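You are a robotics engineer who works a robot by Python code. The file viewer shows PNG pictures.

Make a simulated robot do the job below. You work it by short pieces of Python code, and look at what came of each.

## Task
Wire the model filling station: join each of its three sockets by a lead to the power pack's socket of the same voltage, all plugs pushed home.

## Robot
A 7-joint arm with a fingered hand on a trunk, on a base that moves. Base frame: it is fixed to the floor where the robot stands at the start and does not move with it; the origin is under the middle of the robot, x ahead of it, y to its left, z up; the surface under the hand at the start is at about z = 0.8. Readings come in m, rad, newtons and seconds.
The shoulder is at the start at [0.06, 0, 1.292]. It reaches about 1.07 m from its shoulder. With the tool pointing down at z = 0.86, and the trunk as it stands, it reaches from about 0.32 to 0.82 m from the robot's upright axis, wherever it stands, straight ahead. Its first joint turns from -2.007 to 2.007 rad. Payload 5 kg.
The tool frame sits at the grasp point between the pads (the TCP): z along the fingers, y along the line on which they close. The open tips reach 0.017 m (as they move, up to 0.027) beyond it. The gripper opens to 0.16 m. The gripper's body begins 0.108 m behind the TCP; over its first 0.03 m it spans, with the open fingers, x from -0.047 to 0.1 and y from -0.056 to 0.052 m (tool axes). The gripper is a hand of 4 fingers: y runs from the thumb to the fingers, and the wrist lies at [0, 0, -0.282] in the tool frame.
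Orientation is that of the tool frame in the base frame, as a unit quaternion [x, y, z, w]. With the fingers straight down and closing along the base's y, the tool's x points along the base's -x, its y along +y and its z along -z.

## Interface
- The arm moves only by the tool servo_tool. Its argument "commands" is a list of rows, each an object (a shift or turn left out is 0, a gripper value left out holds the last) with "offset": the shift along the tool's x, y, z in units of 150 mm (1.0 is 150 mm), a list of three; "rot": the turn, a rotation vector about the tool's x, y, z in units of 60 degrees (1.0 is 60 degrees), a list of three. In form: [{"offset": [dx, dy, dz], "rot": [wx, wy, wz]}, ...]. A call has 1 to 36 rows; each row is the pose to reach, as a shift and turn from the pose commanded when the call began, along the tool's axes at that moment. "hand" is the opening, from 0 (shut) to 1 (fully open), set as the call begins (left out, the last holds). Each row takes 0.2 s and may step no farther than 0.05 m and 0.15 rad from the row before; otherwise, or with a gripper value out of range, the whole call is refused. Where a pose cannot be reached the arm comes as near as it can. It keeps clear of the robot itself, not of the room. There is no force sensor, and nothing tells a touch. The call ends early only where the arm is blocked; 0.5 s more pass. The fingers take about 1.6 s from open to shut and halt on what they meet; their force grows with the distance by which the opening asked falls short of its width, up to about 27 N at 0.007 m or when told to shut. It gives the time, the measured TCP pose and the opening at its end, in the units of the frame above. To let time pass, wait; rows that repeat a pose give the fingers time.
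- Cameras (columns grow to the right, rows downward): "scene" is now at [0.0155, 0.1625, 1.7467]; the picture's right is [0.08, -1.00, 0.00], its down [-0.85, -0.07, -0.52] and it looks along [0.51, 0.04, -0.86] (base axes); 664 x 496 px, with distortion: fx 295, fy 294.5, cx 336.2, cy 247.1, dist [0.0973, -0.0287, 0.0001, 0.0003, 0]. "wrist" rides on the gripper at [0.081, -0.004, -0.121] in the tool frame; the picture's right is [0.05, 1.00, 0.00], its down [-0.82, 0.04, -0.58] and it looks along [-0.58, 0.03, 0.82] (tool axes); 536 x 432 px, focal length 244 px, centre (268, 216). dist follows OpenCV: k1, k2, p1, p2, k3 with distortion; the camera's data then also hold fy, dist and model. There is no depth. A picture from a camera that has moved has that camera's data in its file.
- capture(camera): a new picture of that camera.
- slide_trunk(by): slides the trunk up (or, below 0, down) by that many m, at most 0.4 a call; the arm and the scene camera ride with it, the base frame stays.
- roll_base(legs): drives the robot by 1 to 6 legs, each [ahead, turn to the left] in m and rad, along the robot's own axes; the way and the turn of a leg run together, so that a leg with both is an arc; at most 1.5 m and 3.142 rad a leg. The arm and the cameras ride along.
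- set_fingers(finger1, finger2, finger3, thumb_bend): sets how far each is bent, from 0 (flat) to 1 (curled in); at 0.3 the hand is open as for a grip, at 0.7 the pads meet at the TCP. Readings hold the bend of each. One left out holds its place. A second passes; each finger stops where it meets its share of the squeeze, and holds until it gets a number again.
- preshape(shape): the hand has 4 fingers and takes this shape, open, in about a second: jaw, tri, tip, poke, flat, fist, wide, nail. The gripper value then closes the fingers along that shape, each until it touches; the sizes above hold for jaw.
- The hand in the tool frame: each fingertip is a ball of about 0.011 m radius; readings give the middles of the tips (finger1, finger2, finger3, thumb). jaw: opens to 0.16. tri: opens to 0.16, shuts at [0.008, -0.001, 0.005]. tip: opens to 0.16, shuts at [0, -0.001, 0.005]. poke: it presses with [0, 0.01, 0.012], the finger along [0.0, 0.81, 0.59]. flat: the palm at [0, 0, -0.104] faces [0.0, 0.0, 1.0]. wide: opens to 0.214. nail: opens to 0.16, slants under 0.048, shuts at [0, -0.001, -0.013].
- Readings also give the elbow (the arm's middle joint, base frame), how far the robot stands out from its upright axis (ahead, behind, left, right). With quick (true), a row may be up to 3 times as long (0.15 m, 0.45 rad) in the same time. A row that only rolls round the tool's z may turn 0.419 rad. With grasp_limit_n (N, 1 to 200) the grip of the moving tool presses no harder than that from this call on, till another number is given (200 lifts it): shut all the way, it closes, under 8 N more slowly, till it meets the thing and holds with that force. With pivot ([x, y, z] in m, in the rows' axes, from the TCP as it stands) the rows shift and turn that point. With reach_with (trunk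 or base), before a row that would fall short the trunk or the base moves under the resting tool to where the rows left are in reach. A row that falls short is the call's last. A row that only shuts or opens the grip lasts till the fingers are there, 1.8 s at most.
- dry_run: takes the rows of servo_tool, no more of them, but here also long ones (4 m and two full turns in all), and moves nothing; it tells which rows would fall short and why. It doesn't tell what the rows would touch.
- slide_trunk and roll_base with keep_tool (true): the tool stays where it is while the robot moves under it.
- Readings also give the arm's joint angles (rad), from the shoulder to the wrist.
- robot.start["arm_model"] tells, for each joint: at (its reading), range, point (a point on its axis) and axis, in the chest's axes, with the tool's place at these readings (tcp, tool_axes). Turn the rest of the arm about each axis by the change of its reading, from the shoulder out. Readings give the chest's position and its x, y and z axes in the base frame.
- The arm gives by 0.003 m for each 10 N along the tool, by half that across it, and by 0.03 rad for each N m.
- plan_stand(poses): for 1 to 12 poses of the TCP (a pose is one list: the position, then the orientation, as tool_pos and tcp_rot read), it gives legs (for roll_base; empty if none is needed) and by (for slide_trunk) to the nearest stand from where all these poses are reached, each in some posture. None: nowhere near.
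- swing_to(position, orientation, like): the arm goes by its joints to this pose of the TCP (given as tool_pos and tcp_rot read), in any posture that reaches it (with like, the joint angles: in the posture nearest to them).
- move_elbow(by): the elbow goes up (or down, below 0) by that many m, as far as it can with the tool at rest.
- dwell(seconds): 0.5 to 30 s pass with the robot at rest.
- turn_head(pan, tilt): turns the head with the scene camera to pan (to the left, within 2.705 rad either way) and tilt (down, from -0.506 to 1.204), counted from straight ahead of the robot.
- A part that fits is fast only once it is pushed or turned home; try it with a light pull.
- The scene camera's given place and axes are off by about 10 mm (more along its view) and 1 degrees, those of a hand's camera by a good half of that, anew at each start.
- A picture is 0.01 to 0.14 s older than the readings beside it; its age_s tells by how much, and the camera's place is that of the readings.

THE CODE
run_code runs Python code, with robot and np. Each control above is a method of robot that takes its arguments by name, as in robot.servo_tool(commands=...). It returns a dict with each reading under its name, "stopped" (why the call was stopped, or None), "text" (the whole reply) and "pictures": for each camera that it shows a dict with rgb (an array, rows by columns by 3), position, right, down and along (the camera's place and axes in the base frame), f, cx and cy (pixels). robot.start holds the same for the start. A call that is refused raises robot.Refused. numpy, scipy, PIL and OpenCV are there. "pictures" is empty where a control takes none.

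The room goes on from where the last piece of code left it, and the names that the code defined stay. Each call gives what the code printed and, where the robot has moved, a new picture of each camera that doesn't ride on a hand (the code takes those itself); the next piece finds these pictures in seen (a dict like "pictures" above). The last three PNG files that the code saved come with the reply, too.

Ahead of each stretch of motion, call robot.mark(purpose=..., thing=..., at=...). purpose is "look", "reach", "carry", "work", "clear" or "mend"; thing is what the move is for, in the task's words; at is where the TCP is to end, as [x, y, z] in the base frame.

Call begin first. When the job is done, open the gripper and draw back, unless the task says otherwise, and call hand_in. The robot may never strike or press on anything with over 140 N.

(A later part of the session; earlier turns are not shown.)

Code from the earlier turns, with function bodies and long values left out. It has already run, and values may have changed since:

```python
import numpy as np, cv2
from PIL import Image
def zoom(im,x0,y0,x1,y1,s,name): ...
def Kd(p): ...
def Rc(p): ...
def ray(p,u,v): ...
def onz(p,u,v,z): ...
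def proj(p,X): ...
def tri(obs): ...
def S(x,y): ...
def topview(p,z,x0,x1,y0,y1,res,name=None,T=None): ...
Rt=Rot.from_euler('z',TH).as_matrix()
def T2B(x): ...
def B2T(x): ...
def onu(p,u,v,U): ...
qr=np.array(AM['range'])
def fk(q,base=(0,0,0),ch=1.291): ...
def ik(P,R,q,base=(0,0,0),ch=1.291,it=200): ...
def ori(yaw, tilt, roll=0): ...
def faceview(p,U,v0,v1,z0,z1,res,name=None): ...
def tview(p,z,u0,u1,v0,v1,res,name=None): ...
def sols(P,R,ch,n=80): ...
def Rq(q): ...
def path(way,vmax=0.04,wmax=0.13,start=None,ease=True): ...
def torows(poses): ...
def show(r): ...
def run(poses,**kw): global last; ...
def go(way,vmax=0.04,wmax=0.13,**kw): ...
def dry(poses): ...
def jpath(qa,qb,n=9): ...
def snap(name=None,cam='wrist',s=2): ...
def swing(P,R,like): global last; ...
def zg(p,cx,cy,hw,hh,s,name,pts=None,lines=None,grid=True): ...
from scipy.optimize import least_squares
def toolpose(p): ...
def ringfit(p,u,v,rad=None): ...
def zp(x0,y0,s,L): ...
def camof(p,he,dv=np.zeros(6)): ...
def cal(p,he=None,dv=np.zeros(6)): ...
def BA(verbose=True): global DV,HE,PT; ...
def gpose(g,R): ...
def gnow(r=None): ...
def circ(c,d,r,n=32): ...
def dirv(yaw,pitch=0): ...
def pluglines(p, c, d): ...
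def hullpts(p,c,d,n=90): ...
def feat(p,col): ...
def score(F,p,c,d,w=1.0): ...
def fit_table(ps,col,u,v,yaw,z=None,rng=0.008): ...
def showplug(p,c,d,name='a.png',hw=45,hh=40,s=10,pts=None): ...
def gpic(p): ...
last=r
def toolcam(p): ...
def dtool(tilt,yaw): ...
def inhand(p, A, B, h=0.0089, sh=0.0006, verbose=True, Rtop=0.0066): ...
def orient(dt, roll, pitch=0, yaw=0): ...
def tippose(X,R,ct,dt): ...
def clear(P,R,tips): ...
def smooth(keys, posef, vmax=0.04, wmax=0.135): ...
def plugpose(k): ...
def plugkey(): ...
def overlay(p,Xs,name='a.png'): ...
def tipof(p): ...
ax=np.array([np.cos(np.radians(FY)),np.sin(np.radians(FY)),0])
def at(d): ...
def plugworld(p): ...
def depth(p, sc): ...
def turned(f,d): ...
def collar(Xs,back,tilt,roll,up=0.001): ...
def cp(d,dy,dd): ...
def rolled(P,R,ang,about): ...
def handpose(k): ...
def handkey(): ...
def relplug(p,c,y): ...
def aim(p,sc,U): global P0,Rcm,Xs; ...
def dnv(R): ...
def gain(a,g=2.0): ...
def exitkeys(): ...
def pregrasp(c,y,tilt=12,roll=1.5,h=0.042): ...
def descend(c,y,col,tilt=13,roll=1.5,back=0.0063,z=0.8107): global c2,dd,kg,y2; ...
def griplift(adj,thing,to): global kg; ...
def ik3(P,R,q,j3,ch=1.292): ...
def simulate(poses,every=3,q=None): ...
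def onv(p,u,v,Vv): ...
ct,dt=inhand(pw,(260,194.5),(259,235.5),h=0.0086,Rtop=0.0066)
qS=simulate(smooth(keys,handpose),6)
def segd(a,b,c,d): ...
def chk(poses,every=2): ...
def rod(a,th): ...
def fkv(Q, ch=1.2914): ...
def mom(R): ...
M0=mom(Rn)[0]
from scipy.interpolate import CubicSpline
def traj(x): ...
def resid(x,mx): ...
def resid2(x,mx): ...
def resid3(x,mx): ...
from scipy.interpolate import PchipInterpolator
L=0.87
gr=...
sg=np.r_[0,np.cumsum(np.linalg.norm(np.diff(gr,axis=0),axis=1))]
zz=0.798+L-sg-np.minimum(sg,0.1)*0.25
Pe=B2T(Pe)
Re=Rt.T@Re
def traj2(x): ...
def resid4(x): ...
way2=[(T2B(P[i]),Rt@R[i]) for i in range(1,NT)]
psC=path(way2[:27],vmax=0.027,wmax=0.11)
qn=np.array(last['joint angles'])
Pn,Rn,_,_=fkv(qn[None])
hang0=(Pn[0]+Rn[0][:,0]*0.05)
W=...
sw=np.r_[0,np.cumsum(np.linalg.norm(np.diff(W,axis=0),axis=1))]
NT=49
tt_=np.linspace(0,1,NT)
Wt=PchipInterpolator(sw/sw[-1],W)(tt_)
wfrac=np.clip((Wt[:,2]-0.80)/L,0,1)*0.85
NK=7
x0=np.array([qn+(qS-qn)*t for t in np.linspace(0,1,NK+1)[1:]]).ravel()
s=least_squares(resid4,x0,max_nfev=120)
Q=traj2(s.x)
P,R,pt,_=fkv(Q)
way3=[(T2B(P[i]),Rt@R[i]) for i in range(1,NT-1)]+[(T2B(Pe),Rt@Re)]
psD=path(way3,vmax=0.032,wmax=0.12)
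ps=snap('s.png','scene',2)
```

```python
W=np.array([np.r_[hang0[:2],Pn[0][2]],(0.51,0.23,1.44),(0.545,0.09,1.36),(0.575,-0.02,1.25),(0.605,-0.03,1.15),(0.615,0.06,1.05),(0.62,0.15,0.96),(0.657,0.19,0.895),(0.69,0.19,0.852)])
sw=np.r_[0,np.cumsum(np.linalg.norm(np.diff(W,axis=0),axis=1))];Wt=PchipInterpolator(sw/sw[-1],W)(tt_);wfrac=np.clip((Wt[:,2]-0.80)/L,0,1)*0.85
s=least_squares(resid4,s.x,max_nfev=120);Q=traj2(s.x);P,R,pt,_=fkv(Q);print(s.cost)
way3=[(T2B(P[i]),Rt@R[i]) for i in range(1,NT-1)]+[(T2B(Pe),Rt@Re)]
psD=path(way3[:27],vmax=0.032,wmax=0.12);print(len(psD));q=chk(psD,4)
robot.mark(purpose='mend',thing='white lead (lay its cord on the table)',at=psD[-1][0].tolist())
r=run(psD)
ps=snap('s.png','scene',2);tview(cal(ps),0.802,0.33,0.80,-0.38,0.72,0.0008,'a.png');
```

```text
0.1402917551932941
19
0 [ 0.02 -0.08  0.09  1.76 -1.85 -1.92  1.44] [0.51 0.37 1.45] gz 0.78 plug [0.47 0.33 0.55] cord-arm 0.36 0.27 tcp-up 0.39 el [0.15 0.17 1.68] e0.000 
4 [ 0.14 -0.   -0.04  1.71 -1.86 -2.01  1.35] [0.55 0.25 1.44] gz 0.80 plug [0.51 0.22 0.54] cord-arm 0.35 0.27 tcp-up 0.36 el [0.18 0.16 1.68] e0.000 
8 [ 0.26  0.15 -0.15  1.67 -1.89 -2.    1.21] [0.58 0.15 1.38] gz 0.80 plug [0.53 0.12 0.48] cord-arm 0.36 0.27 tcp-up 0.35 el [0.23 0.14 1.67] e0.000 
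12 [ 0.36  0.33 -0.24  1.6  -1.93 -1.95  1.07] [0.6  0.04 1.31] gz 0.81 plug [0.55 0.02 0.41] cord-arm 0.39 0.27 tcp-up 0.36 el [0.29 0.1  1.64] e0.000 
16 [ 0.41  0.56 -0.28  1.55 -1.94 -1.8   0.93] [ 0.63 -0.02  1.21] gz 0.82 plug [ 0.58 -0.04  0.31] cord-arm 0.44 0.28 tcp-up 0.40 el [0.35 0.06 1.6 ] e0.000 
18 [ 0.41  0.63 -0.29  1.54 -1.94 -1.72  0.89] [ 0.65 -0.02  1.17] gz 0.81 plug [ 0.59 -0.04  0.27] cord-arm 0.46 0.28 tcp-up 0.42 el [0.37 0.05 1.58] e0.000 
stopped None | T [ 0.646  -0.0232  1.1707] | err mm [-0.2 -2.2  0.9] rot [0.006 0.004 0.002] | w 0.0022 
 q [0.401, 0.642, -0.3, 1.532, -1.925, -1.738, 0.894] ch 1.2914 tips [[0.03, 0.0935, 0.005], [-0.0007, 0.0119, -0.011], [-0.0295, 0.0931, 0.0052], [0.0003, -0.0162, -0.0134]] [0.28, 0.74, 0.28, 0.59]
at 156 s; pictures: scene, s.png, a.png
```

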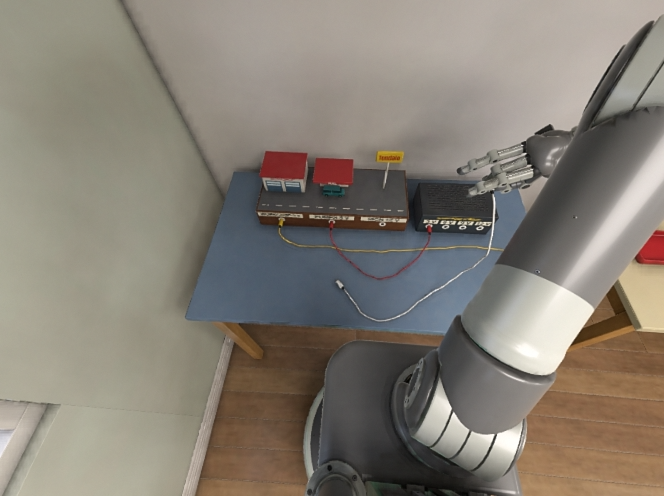

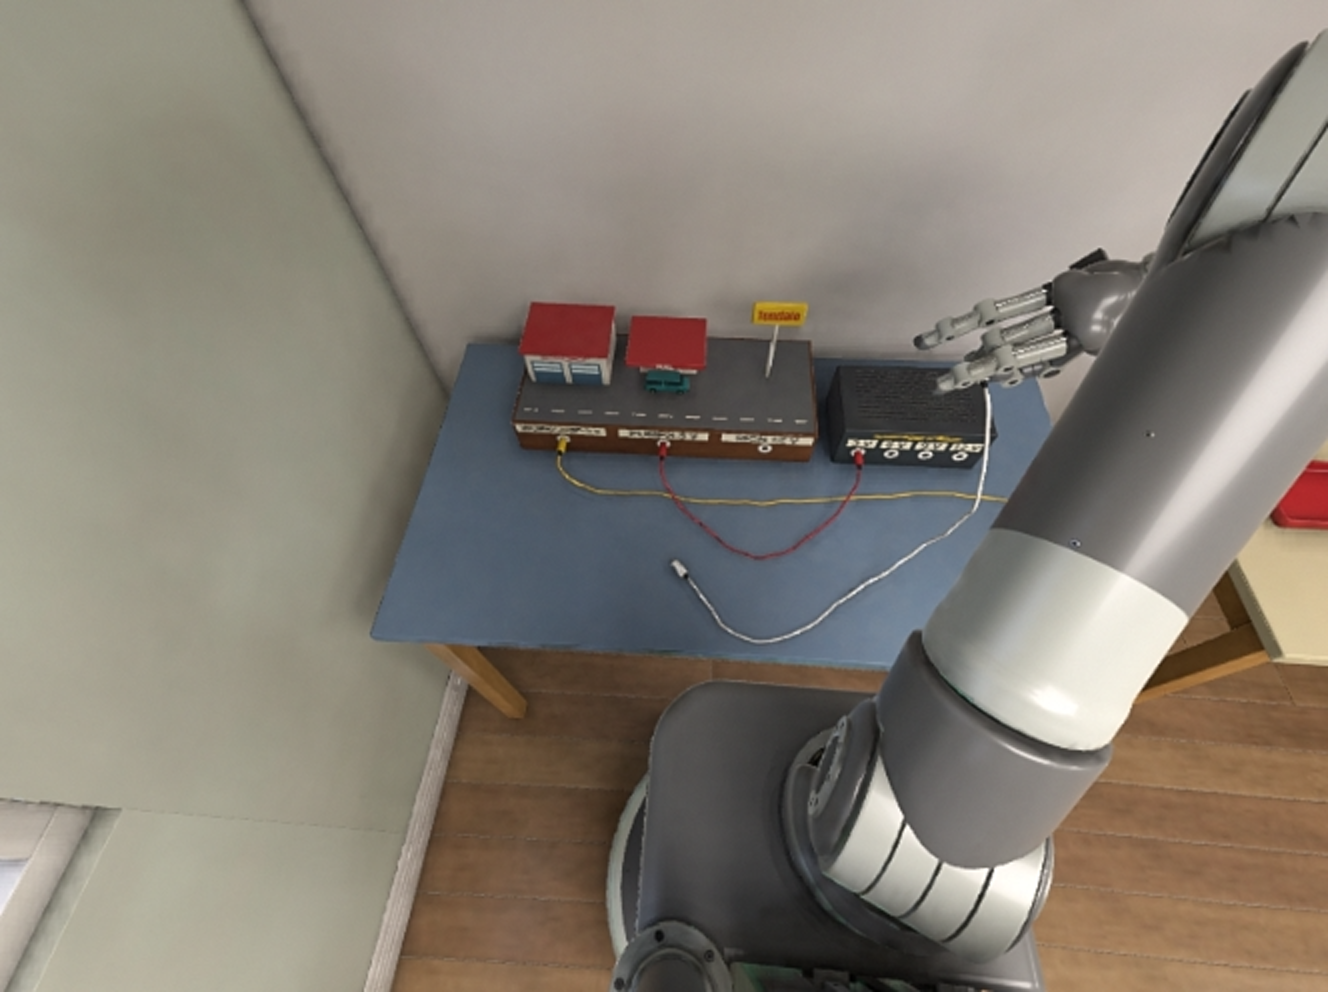

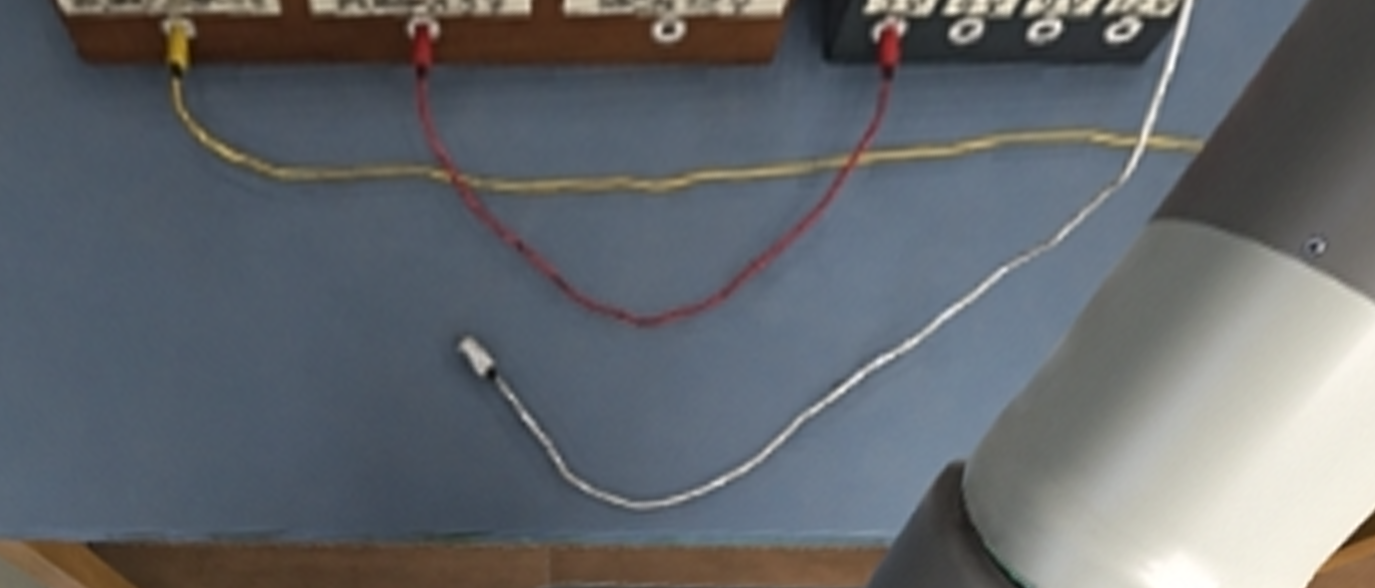

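```python
psD=path(way3[27:],vmax=0.034,wmax=0.12);print(len(psD));q=chk(psD,4)
robot.mark(purpose='carry',thing="white lead's plug to the SIGN 12 V socket",at=psD[-1][0].tolist())
r=run(psD)
pw=snap('w.png');ps=snap(None,'scene',2);tview(cal(ps),0.802,0.33,0.80,-0.38,0.72,0.0008,'b.png');zg(pw,259,235,45,60,8,'a.png',lines=pluglines(toolcam(pw),ct,dt));
```

```text
14
0 [ 0.39  0.66 -0.3   1.55 -1.93 -1.69  0.87] [ 0.65 -0.02  1.15] gz 0.81 plug [ 0.6  -0.03  0.25] cord-arm 0.46 0.28 tcp-up 0.42 el [0.38 0.05 1.57] e0.000 
4 [ 0.3   0.79 -0.27  1.64 -1.88 -1.49  0.82] [0.66 0.06 1.05] gz 0.78 plug [0.61 0.05 0.15] cord-arm 0.49 0.28 tcp-up 0.47 el [0.43 0.07 1.54] e0.000 
8 [ 0.19  0.89 -0.22  1.77 -1.81 -1.27  0.73] [0.65 0.15 0.96] gz 0.76 plug [0.59 0.14 0.06] cord-arm 0.52 0.28 tcp-up 0.51 el [0.46 0.09 1.5 ] e0.000 
12 [ 0.14  1.14 -0.15  1.61 -1.7  -1.09  0.69] [0.69 0.2  0.85] gz 0.77 plug [ 0.64  0.19 -0.05] cord-arm 0.58 0.28 tcp-up 0.56 el [0.5  0.11 1.42] e0.000 
13 [ 0.14  1.17 -0.15  1.58 -1.69 -1.07  0.68] [0.7  0.2  0.84] gz 0.78 plug [ 0.64  0.2  -0.06] cord-arm 0.58 0.28 tcp-up 0.56 el [0.51 0.11 1.41] e0.000 
stopped None | T [0.7026 0.2    0.8432] | err mm [1.6 1.  1.3] rot [0.003 0.004 0.003] | w 0.0022 
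 q [0.141, 1.175, -0.141, 1.576, -1.7, -1.072, 0.695] ch 1.2919 tips [[0.0307, 0.0939, 0.0053], [-0.0007, 0.0119, -0.011], [-0.0294, 0.0943, 0.0048], [0.0003, -0.0162, -0.0134]] [0.28, 0.74, 0.27, 0.59]
at 159 s; pictures: scene, w.png, b.png, a.png
```

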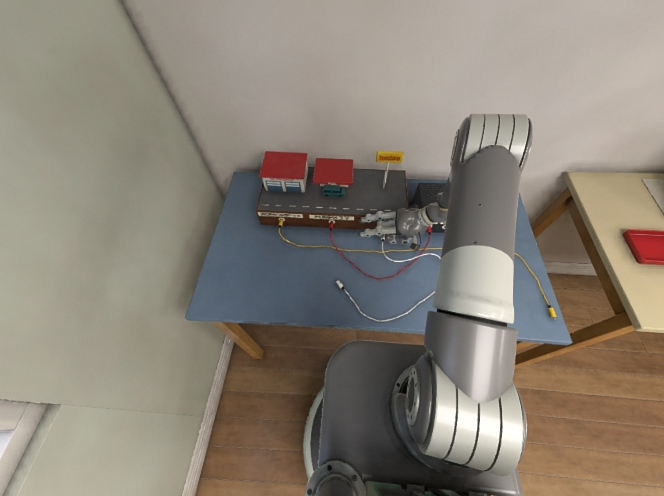

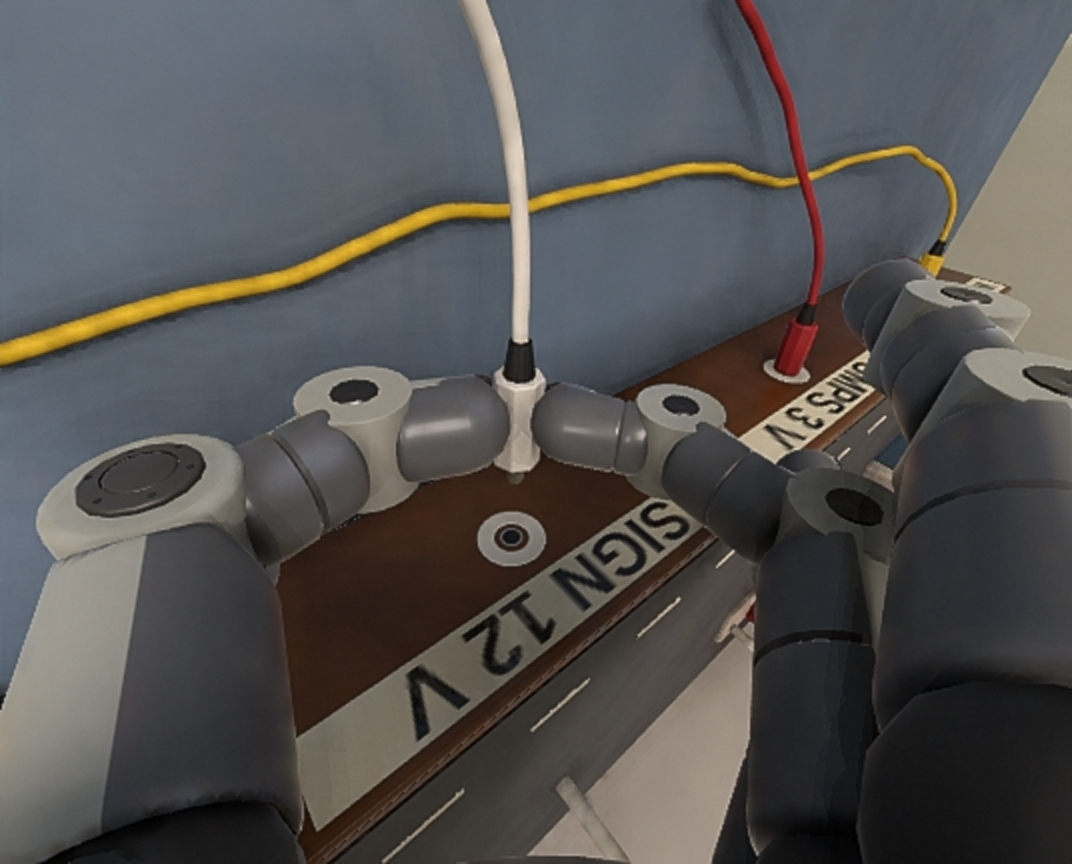

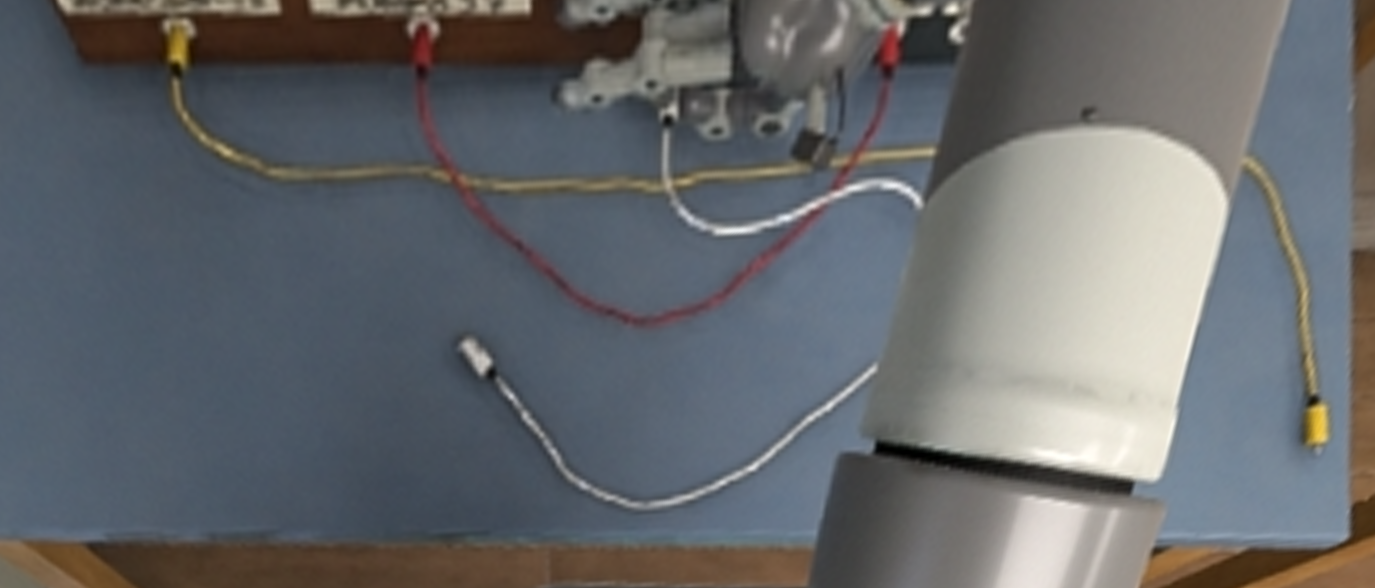

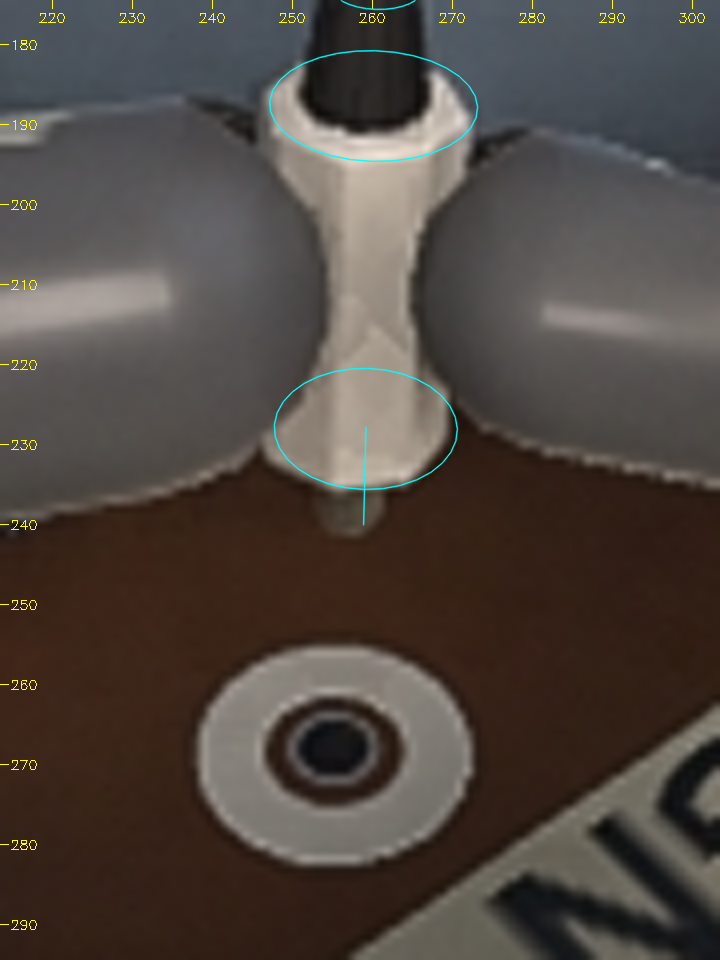

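```python
ct,dt=inhand(pw,(259.4,194.5),(257.9,235.7),h=0.0086,Rtop=0.0065)
U=0.7593
Xs=onu(cal(pw),255.2,268.0,U);print(Xs)
for roll,pitch in ((39,0),(38,2)):
    R3=orient(dt,roll,pitch);print(roll,pitch);clear(*tippose(Xs+ax*0.01,R3,ct,dt),last['fingertips'])
zg(pw,259,235,45,60,8,'a.png',lines=pluglines(toolcam(pw),ct,dt),pts=[(255.2,268.0)]);
```

```text
c [-0.0035 -0.0013 -0.0035] tilt,yaw [2.4435 0.0688] tip [-0.0273 -0.0012 -0.0024] front ahead of balls 0.01751304275217427
[0.7593 0.1952 0.8411]
39 0
  f3 [0.7726 0.2738 0.8957]
  f1 [0.7126 0.2761 0.8931]
  palm [0.7832 0.0854 0.8893]
  thk [0.741  0.1527 0.8212]
  thk2 [0.7392 0.1097 0.825 ]
  cam [0.6369 0.1209 0.9048]
38 2
  f3 [0.7708 0.2747 0.8944]
  f1 [0.7109 0.277  0.8897]
  palm [0.7815 0.0863 0.8917]
  thk [0.7417 0.1523 0.821 ]
  thk2 [0.7397 0.1094 0.8255]
  cam [0.6347 0.1221 0.9015]
at 159 s; pictures: a.png
```

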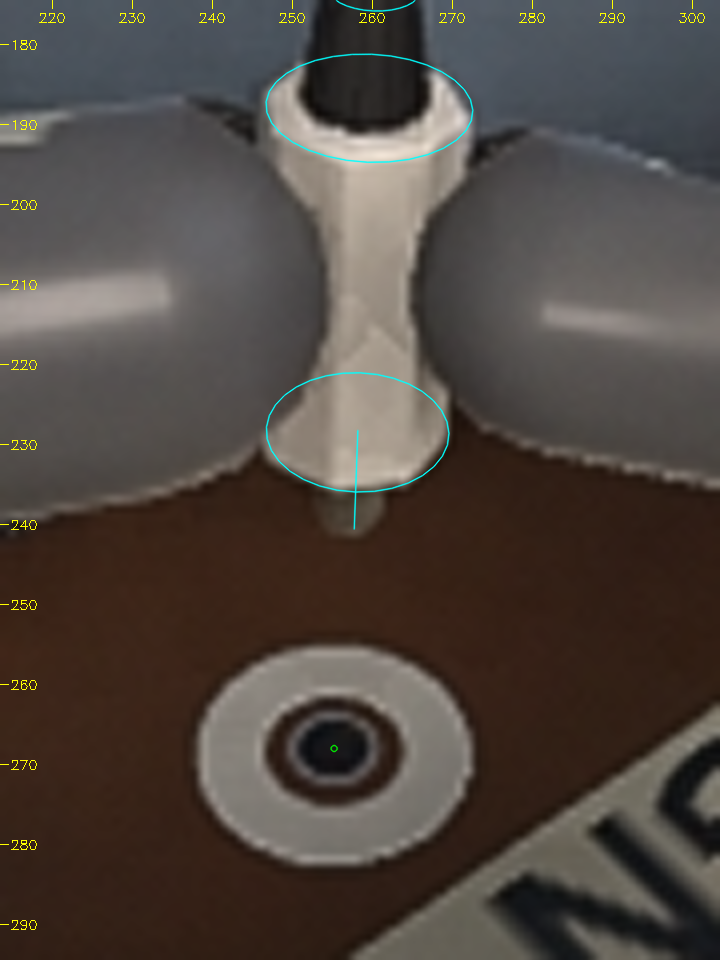

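```python
ct,dt=inhand(pw,(259.4,194.5),(257.6,235.7),h=0.0086,Rtop=0.0065)
R3=orient(dt,40,0)
r=run(path([tippose(Xs-ax*0.007,R3,ct,dt)],vmax=0.008,wmax=0.06))
p=snap('w.png');overlay(p,Xs);plugworld(p)
```

```text
c [-0.0035 -0.0013 -0.0035] tilt,yaw [ 2.4228 -0.2824] tip [-0.0273 -0.0014 -0.0024] front ahead of balls 0.017509425612788156
stopped None | T [0.7245 0.1989 0.8395] | err mm [-0.6  0.1  0.3] rot [ 0.001 -0.003  0.002] | w 0.0021 
 q [0.143, 1.227, -0.143, 1.452, -1.733, -1.14, 0.799] ch 1.2919 tips [[0.0307, 0.0939, 0.0053], [-0.0007, 0.0119, -0.011], [-0.03, 0.0947, 0.004], [0.0003, -0.0162, -0.0134]] [0.27, 0.74, 0.27, 0.59]
tip [0.7527 0.1944 0.8395] socket [0.7593 0.1952 0.8411] diff mm [6.6 0.8 1.6]
plug yaw,pitch -0.6 0.0
at 161 s; pictures: scene, w.png, a.png
```

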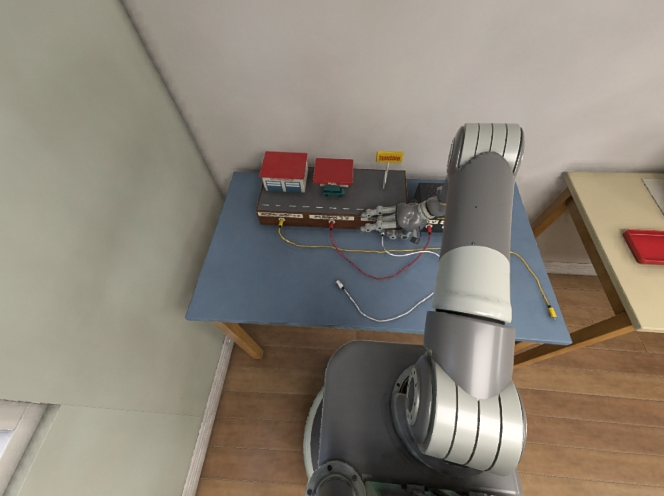

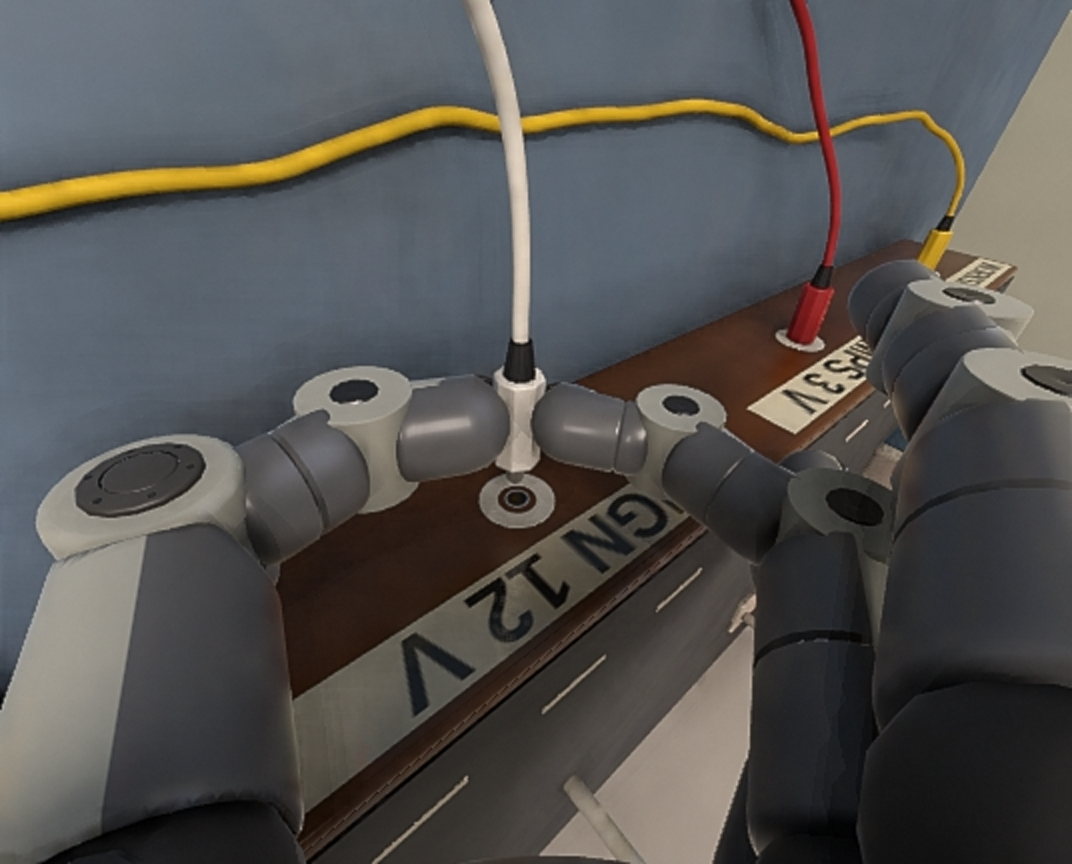

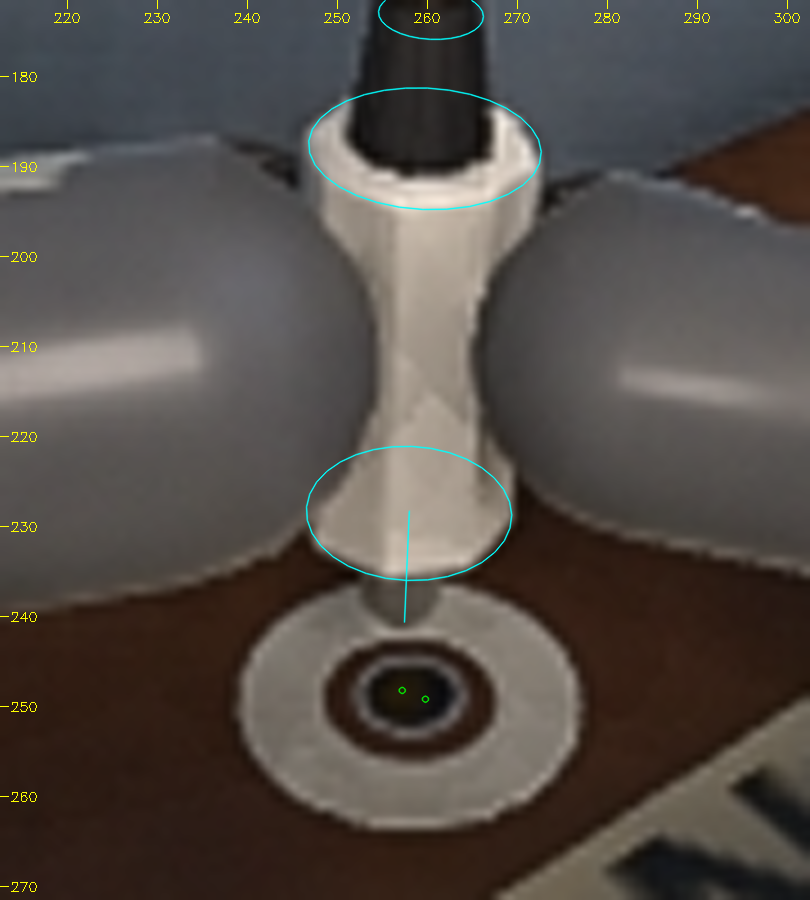

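```python
aim(p,(258.1,248.8),U)
robot.mark(purpose='work',thing="white plug into the SIGN 12 V socket",at=at(0.010)[0].tolist())
r=run([at(d) for d in (-0.004,-0.001,0.002,0.005,0.008,0.010)])
p=snap('w.png');overlay(p,Xs);plugworld(p)
```

```text
socket [0.7593 0.1946 0.8403] off [6.6 0.1 0.8]
stopped None | T [0.7363 0.2002 0.8401] | err mm [-5.4  1.3  0.1] rot [ 0.001 -0.002  0.004] | w 0.0021 
 q [0.14, 1.248, -0.145, 1.396, -1.744, -1.164, 0.845] ch 1.292 tips [[0.0307, 0.0939, 0.0053], [-0.0007, 0.0119, -0.011], [-0.03, 0.0947, 0.004], [0.0003, -0.0162, -0.0134]] [0.27, 0.74, 0.27, 0.59]
tip [0.7643 0.1951 0.8404] socket [0.7593 0.1946 0.8403] diff mm [-5.  -0.6 -0.2]
plug yaw,pitch -0.4 -0.0
at 162 s; pictures: scene, w.png, a.png
```

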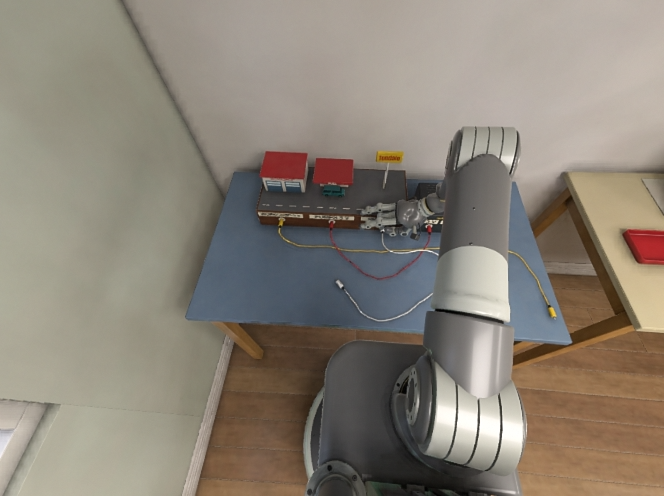

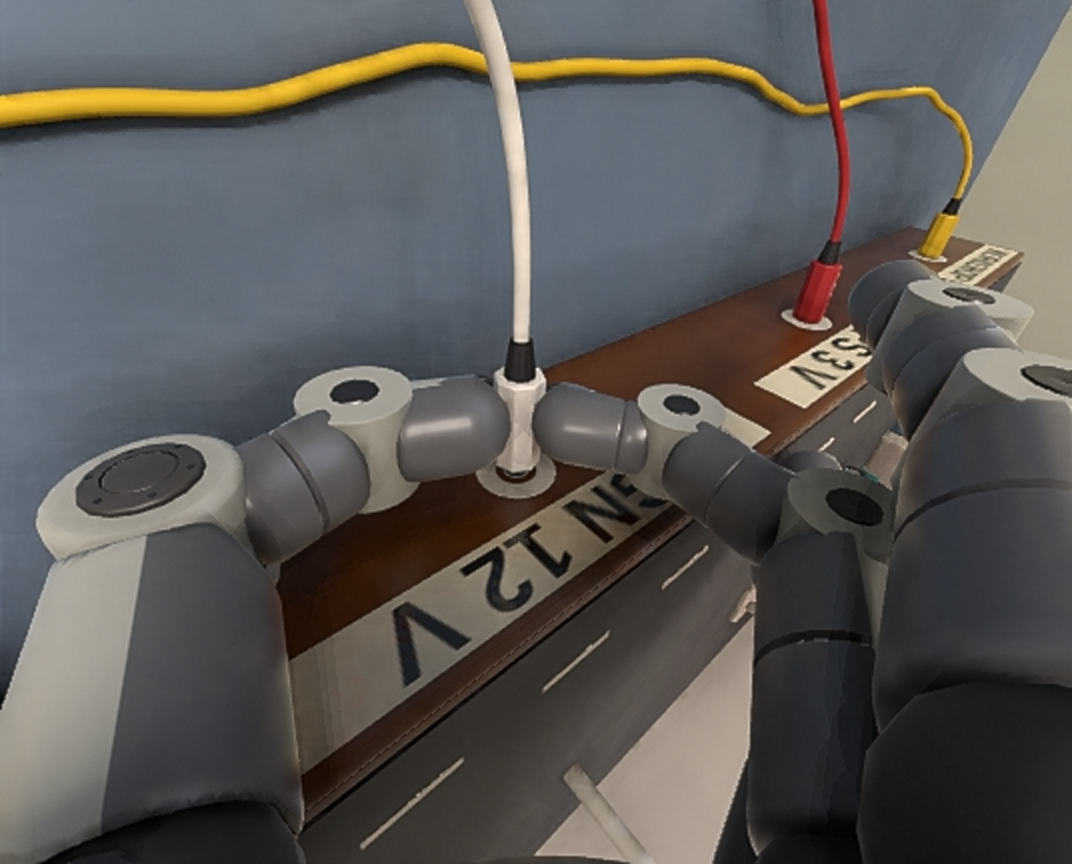

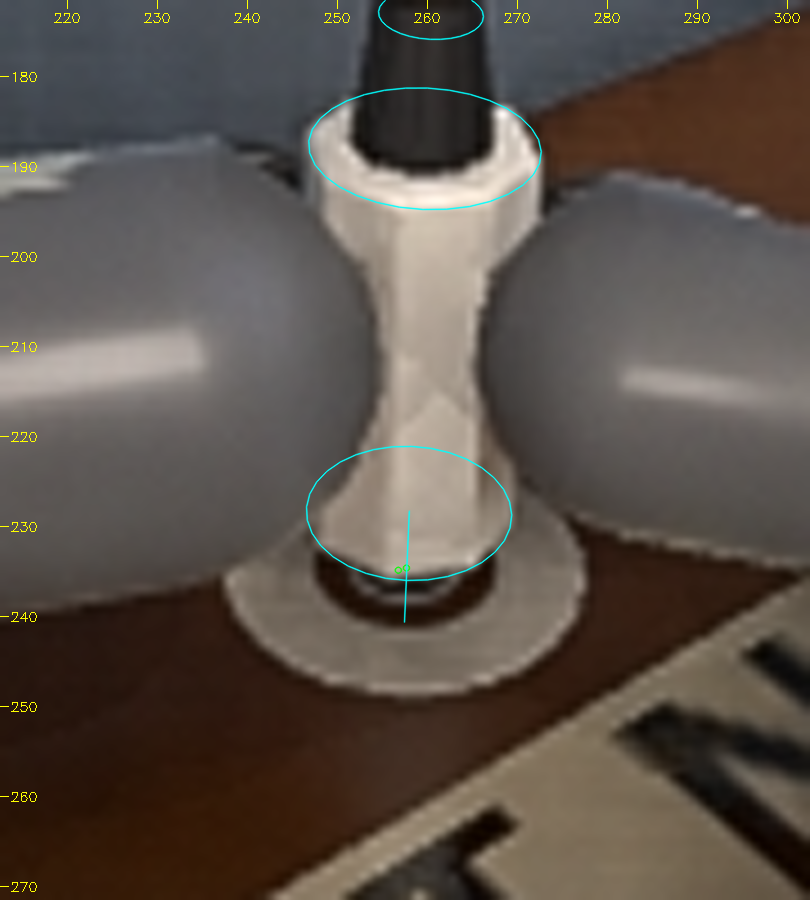

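```python
r=run([at(d) for d in (0.0125,0.015,0.0175,0.0195)])
p=snap('w.png');overlay(p,Xs);plugworld(p)
```

```text
stopped None | T [0.7428 0.1992 0.8406] | err mm [-8.4  0.5  0.6] rot [0.004 0.001 0.008] | w 0.0022 
 q [0.138, 1.262, -0.147, 1.363, -1.752, -1.18, 0.873] ch 1.2915 tips [[0.0307, 0.0939, 0.0053], [-0.0007, 0.0119, -0.011], [-0.03, 0.0947, 0.004], [0.0002, -0.016, -0.0142]] [0.27, 0.74, 0.27, 0.86]
tip [0.771  0.195  0.8413] socket [0.7593 0.1946 0.8403] diff mm [-11.7  -0.4  -1. ]
plug yaw,pitch -0.1 -0.1
at 163 s; pictures: scene, w.png, a.png
```

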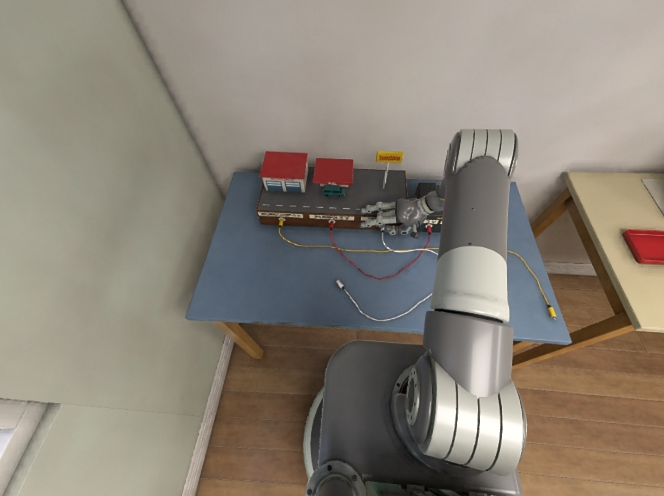

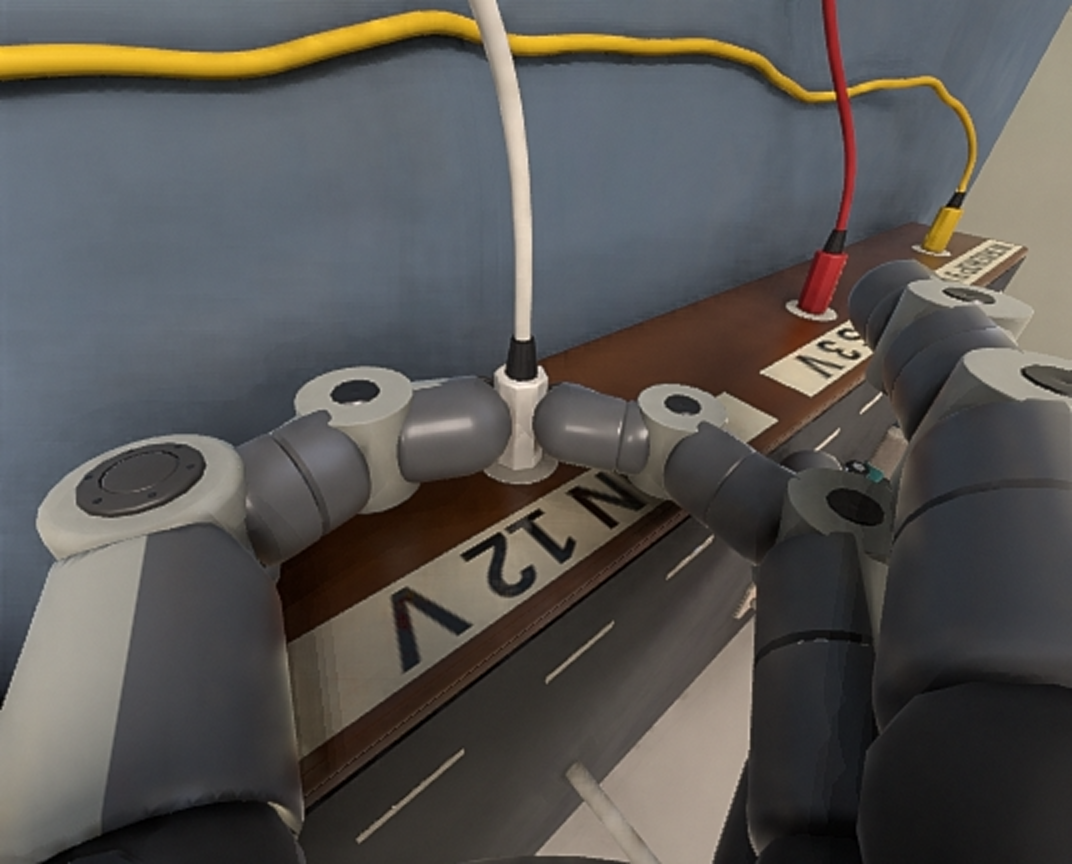

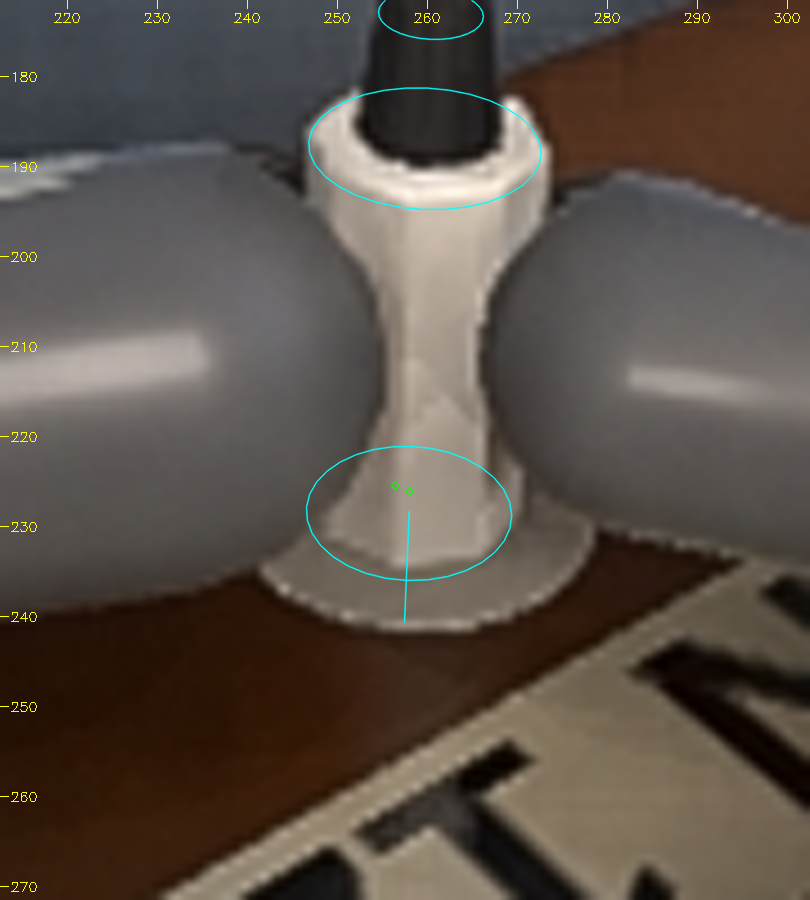

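```python
a=zg(p,258,222,45,50,7,None)
r=run([at(d) for d in (0.015,0.011,0.0085,0.008)])
p=snap('w.png');b=zg(p,258,222,45,50,7,None);Image.fromarray(np.hstack([a,b])).save('a.png');print(tipof(p))
```

```text
stopped None | T [0.7426 0.1993 0.8409] | err mm [2.9 0.4 0.9] rot [ 0.    -0.006 -0.001] | w 0.0019 
 q [0.138, 1.25, -0.147, 1.389, -1.742, -1.162, 0.848] ch 1.2922 tips [[0.0307, 0.0939, 0.0053], [-0.0007, 0.0119, -0.011], [-0.03, 0.0947, 0.004], [0.0002, -0.016, -0.0142]] [0.27, 0.74, 0.27, 0.86]
[0.7701 0.1952 0.8412]
at 164 s; pictures: scene, w.png, a.png
```

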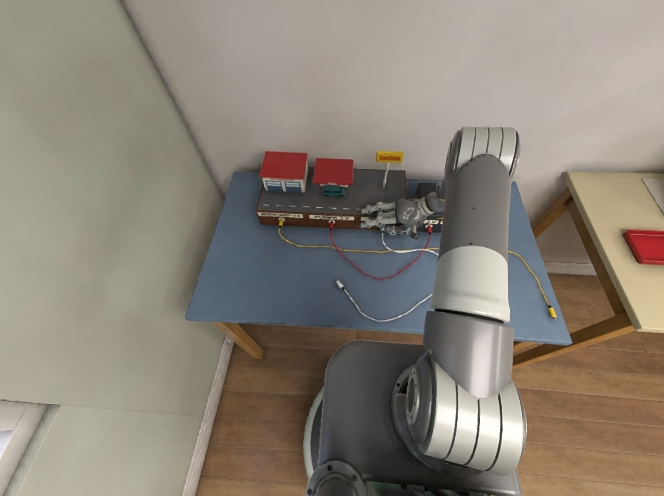

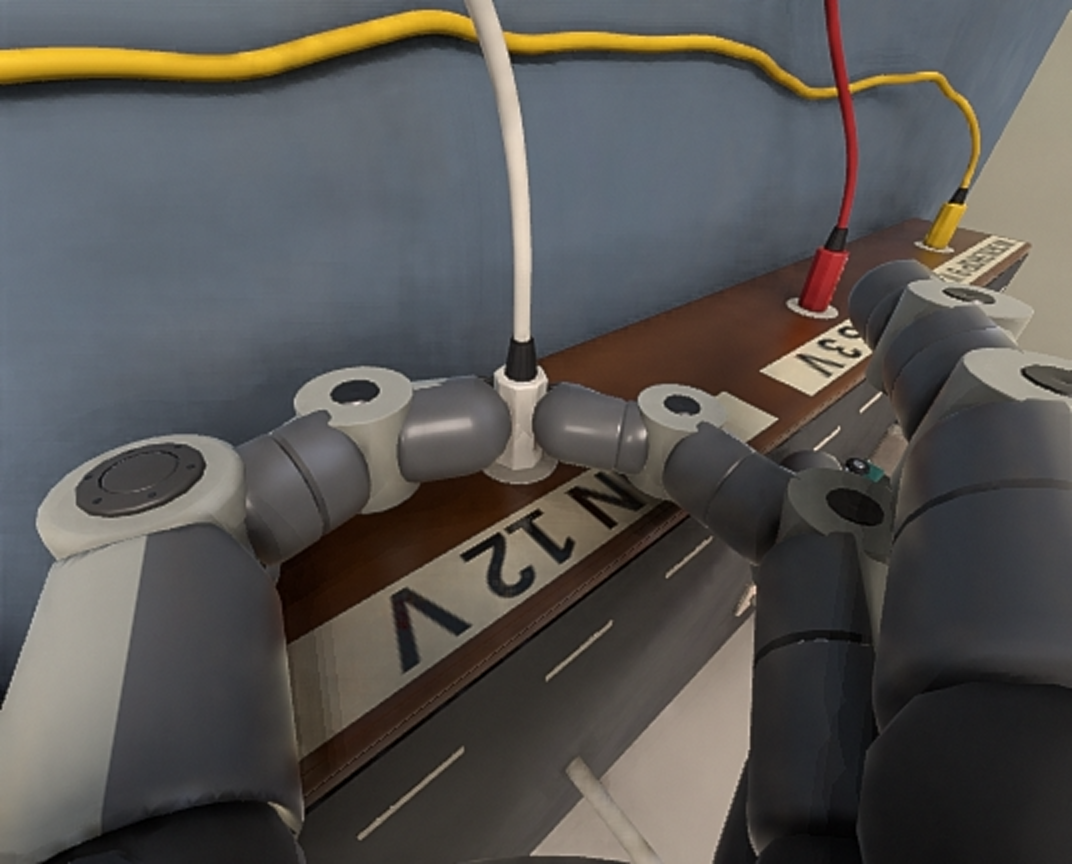

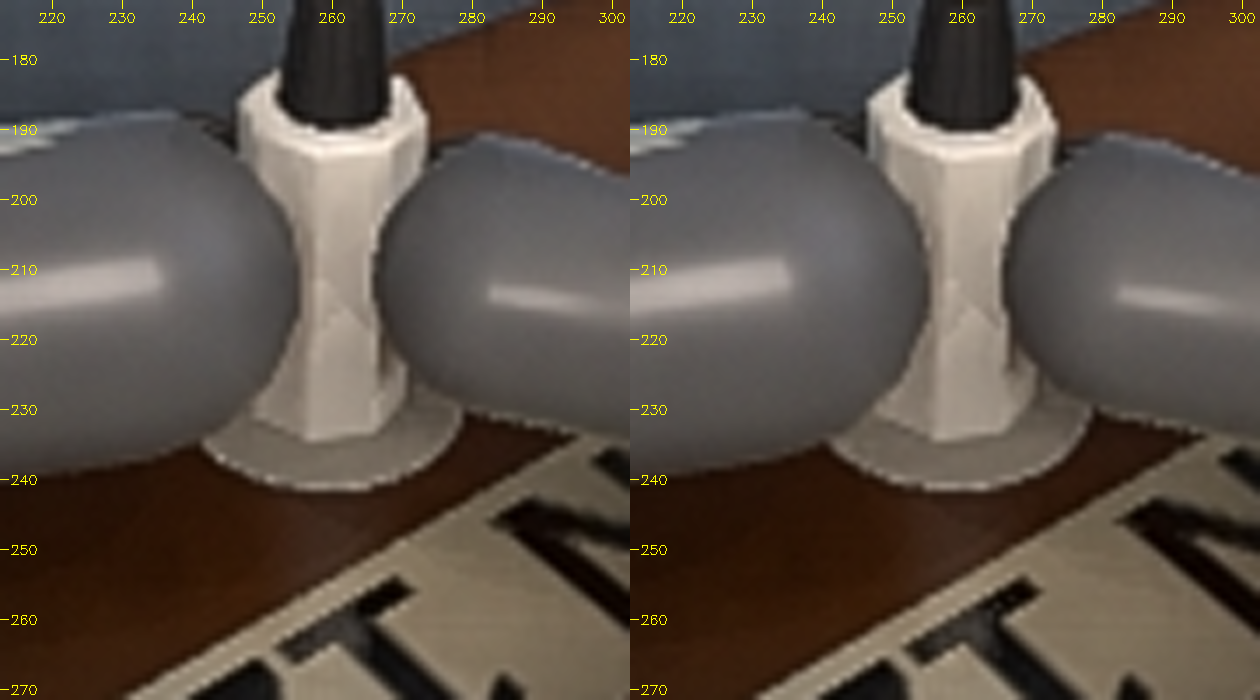

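```python
ps=snap(None,'scene');tview(cal(ps),0.804,0.40,0.56,-0.40,-0.24,0.0003,'a.png')
cY,yY,sc=fit_table([ps],'yellow',0.462,-0.333,183,rng=0.008);print(cY,yY,sc)
cY=np.array([0.465,-0.332,cY[2]]);yY=182
kp=pregrasp(cY,yY);print(kp)
ek=exitkeys();print(ek)
keys=ek+[[0.62,0.06,0.955,55,8,22],[0.54,-0.16,0.95,125,10,6],[0.485,-0.30,0.89,172,12,1.5],kp]
psR=smooth(keys,handpose);print(len(psR));q1=simulate(psR,4);dry(psR[:36])
```

```text
[ 0.4603 -0.3322  0.8037] 178.8820318926342 93.05252838134766
[  0.472   -0.3318   0.8457 182.      12.       1.5   ]
[array([ 0.7391,  0.1897,  0.849 , -0.2314,  2.6598, 39.9994]), array([ 0.731 ,  0.1821,  0.8582, -0.2314,  2.6598, 39.9994]), array([ 0.6988,  0.1676,  0.8858,  1.7686,  2.6598, 36.9994])]
27
0 [ 0.15  1.2  -0.16  1.46 -1.74 -1.17  0.82] [0.727 0.189 0.854] f3 [0.757 0.272 0.941] el [0.51 0.1  1.39] 
4 [ 0.07  0.98 -0.3   1.66 -1.97 -1.21  0.59] [0.651 0.126 0.923] f3 [0.639 0.228 0.994] el [0.48 0.13 1.48] 
8 [ 0.06  0.92 -0.37  1.68 -2.18 -1.22  0.2 ] [0.618 0.068 0.944] f3 [0.55  0.153 1.004] el [0.47 0.13 1.5 ] 
12 [ 0.12  0.89 -0.4   1.73 -2.38 -1.09 -0.37] [ 0.582 -0.019  0.942] f3 [0.475 0.022 0.989] el [0.46 0.11 1.51] 
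16 [ 0.31  0.88 -0.36  1.73 -2.54 -0.97 -0.99] [ 0.551 -0.119  0.939] f3 [ 0.432 -0.138  0.973] el [0.44 0.05 1.51] 
20 [ 0.53  0.92 -0.28  1.63 -2.69 -0.94 -1.55] [ 0.517 -0.212  0.927] f3 [ 0.423 -0.289  0.952] el [ 0.42 -0.01  1.49] 
23 [ 0.67  1.03 -0.22  1.5  -2.82 -0.92 -1.94] [ 0.491 -0.279  0.893] f3 [ 0.434 -0.387  0.914] el [ 0.41 -0.06  1.46] LIMIT
24 [ 0.71  1.07 -0.2   1.45 -2.87 -0.9  -2.07] [ 0.482 -0.302  0.877] f3 [ 0.439 -0.417  0.898] el [ 0.4  -0.07  1.44] LIMIT
26 [ 0.77  1.18 -0.18  1.37 -2.94 -0.83 -2.24] [ 0.469 -0.333  0.833] f3 [ 0.447 -0.454  0.854] el [ 0.4 -0.1  1.4] LIMIT
every row is in reach
fingertips at the last pose, as now bent (base frame): [[0.605, -0.259, 0.825], [0.553, -0.19, 0.844], [0.549, -0.278, 0.838], [0.544, -0.163, 0.847]]
at 164 s; pictures: scene, a.png
```

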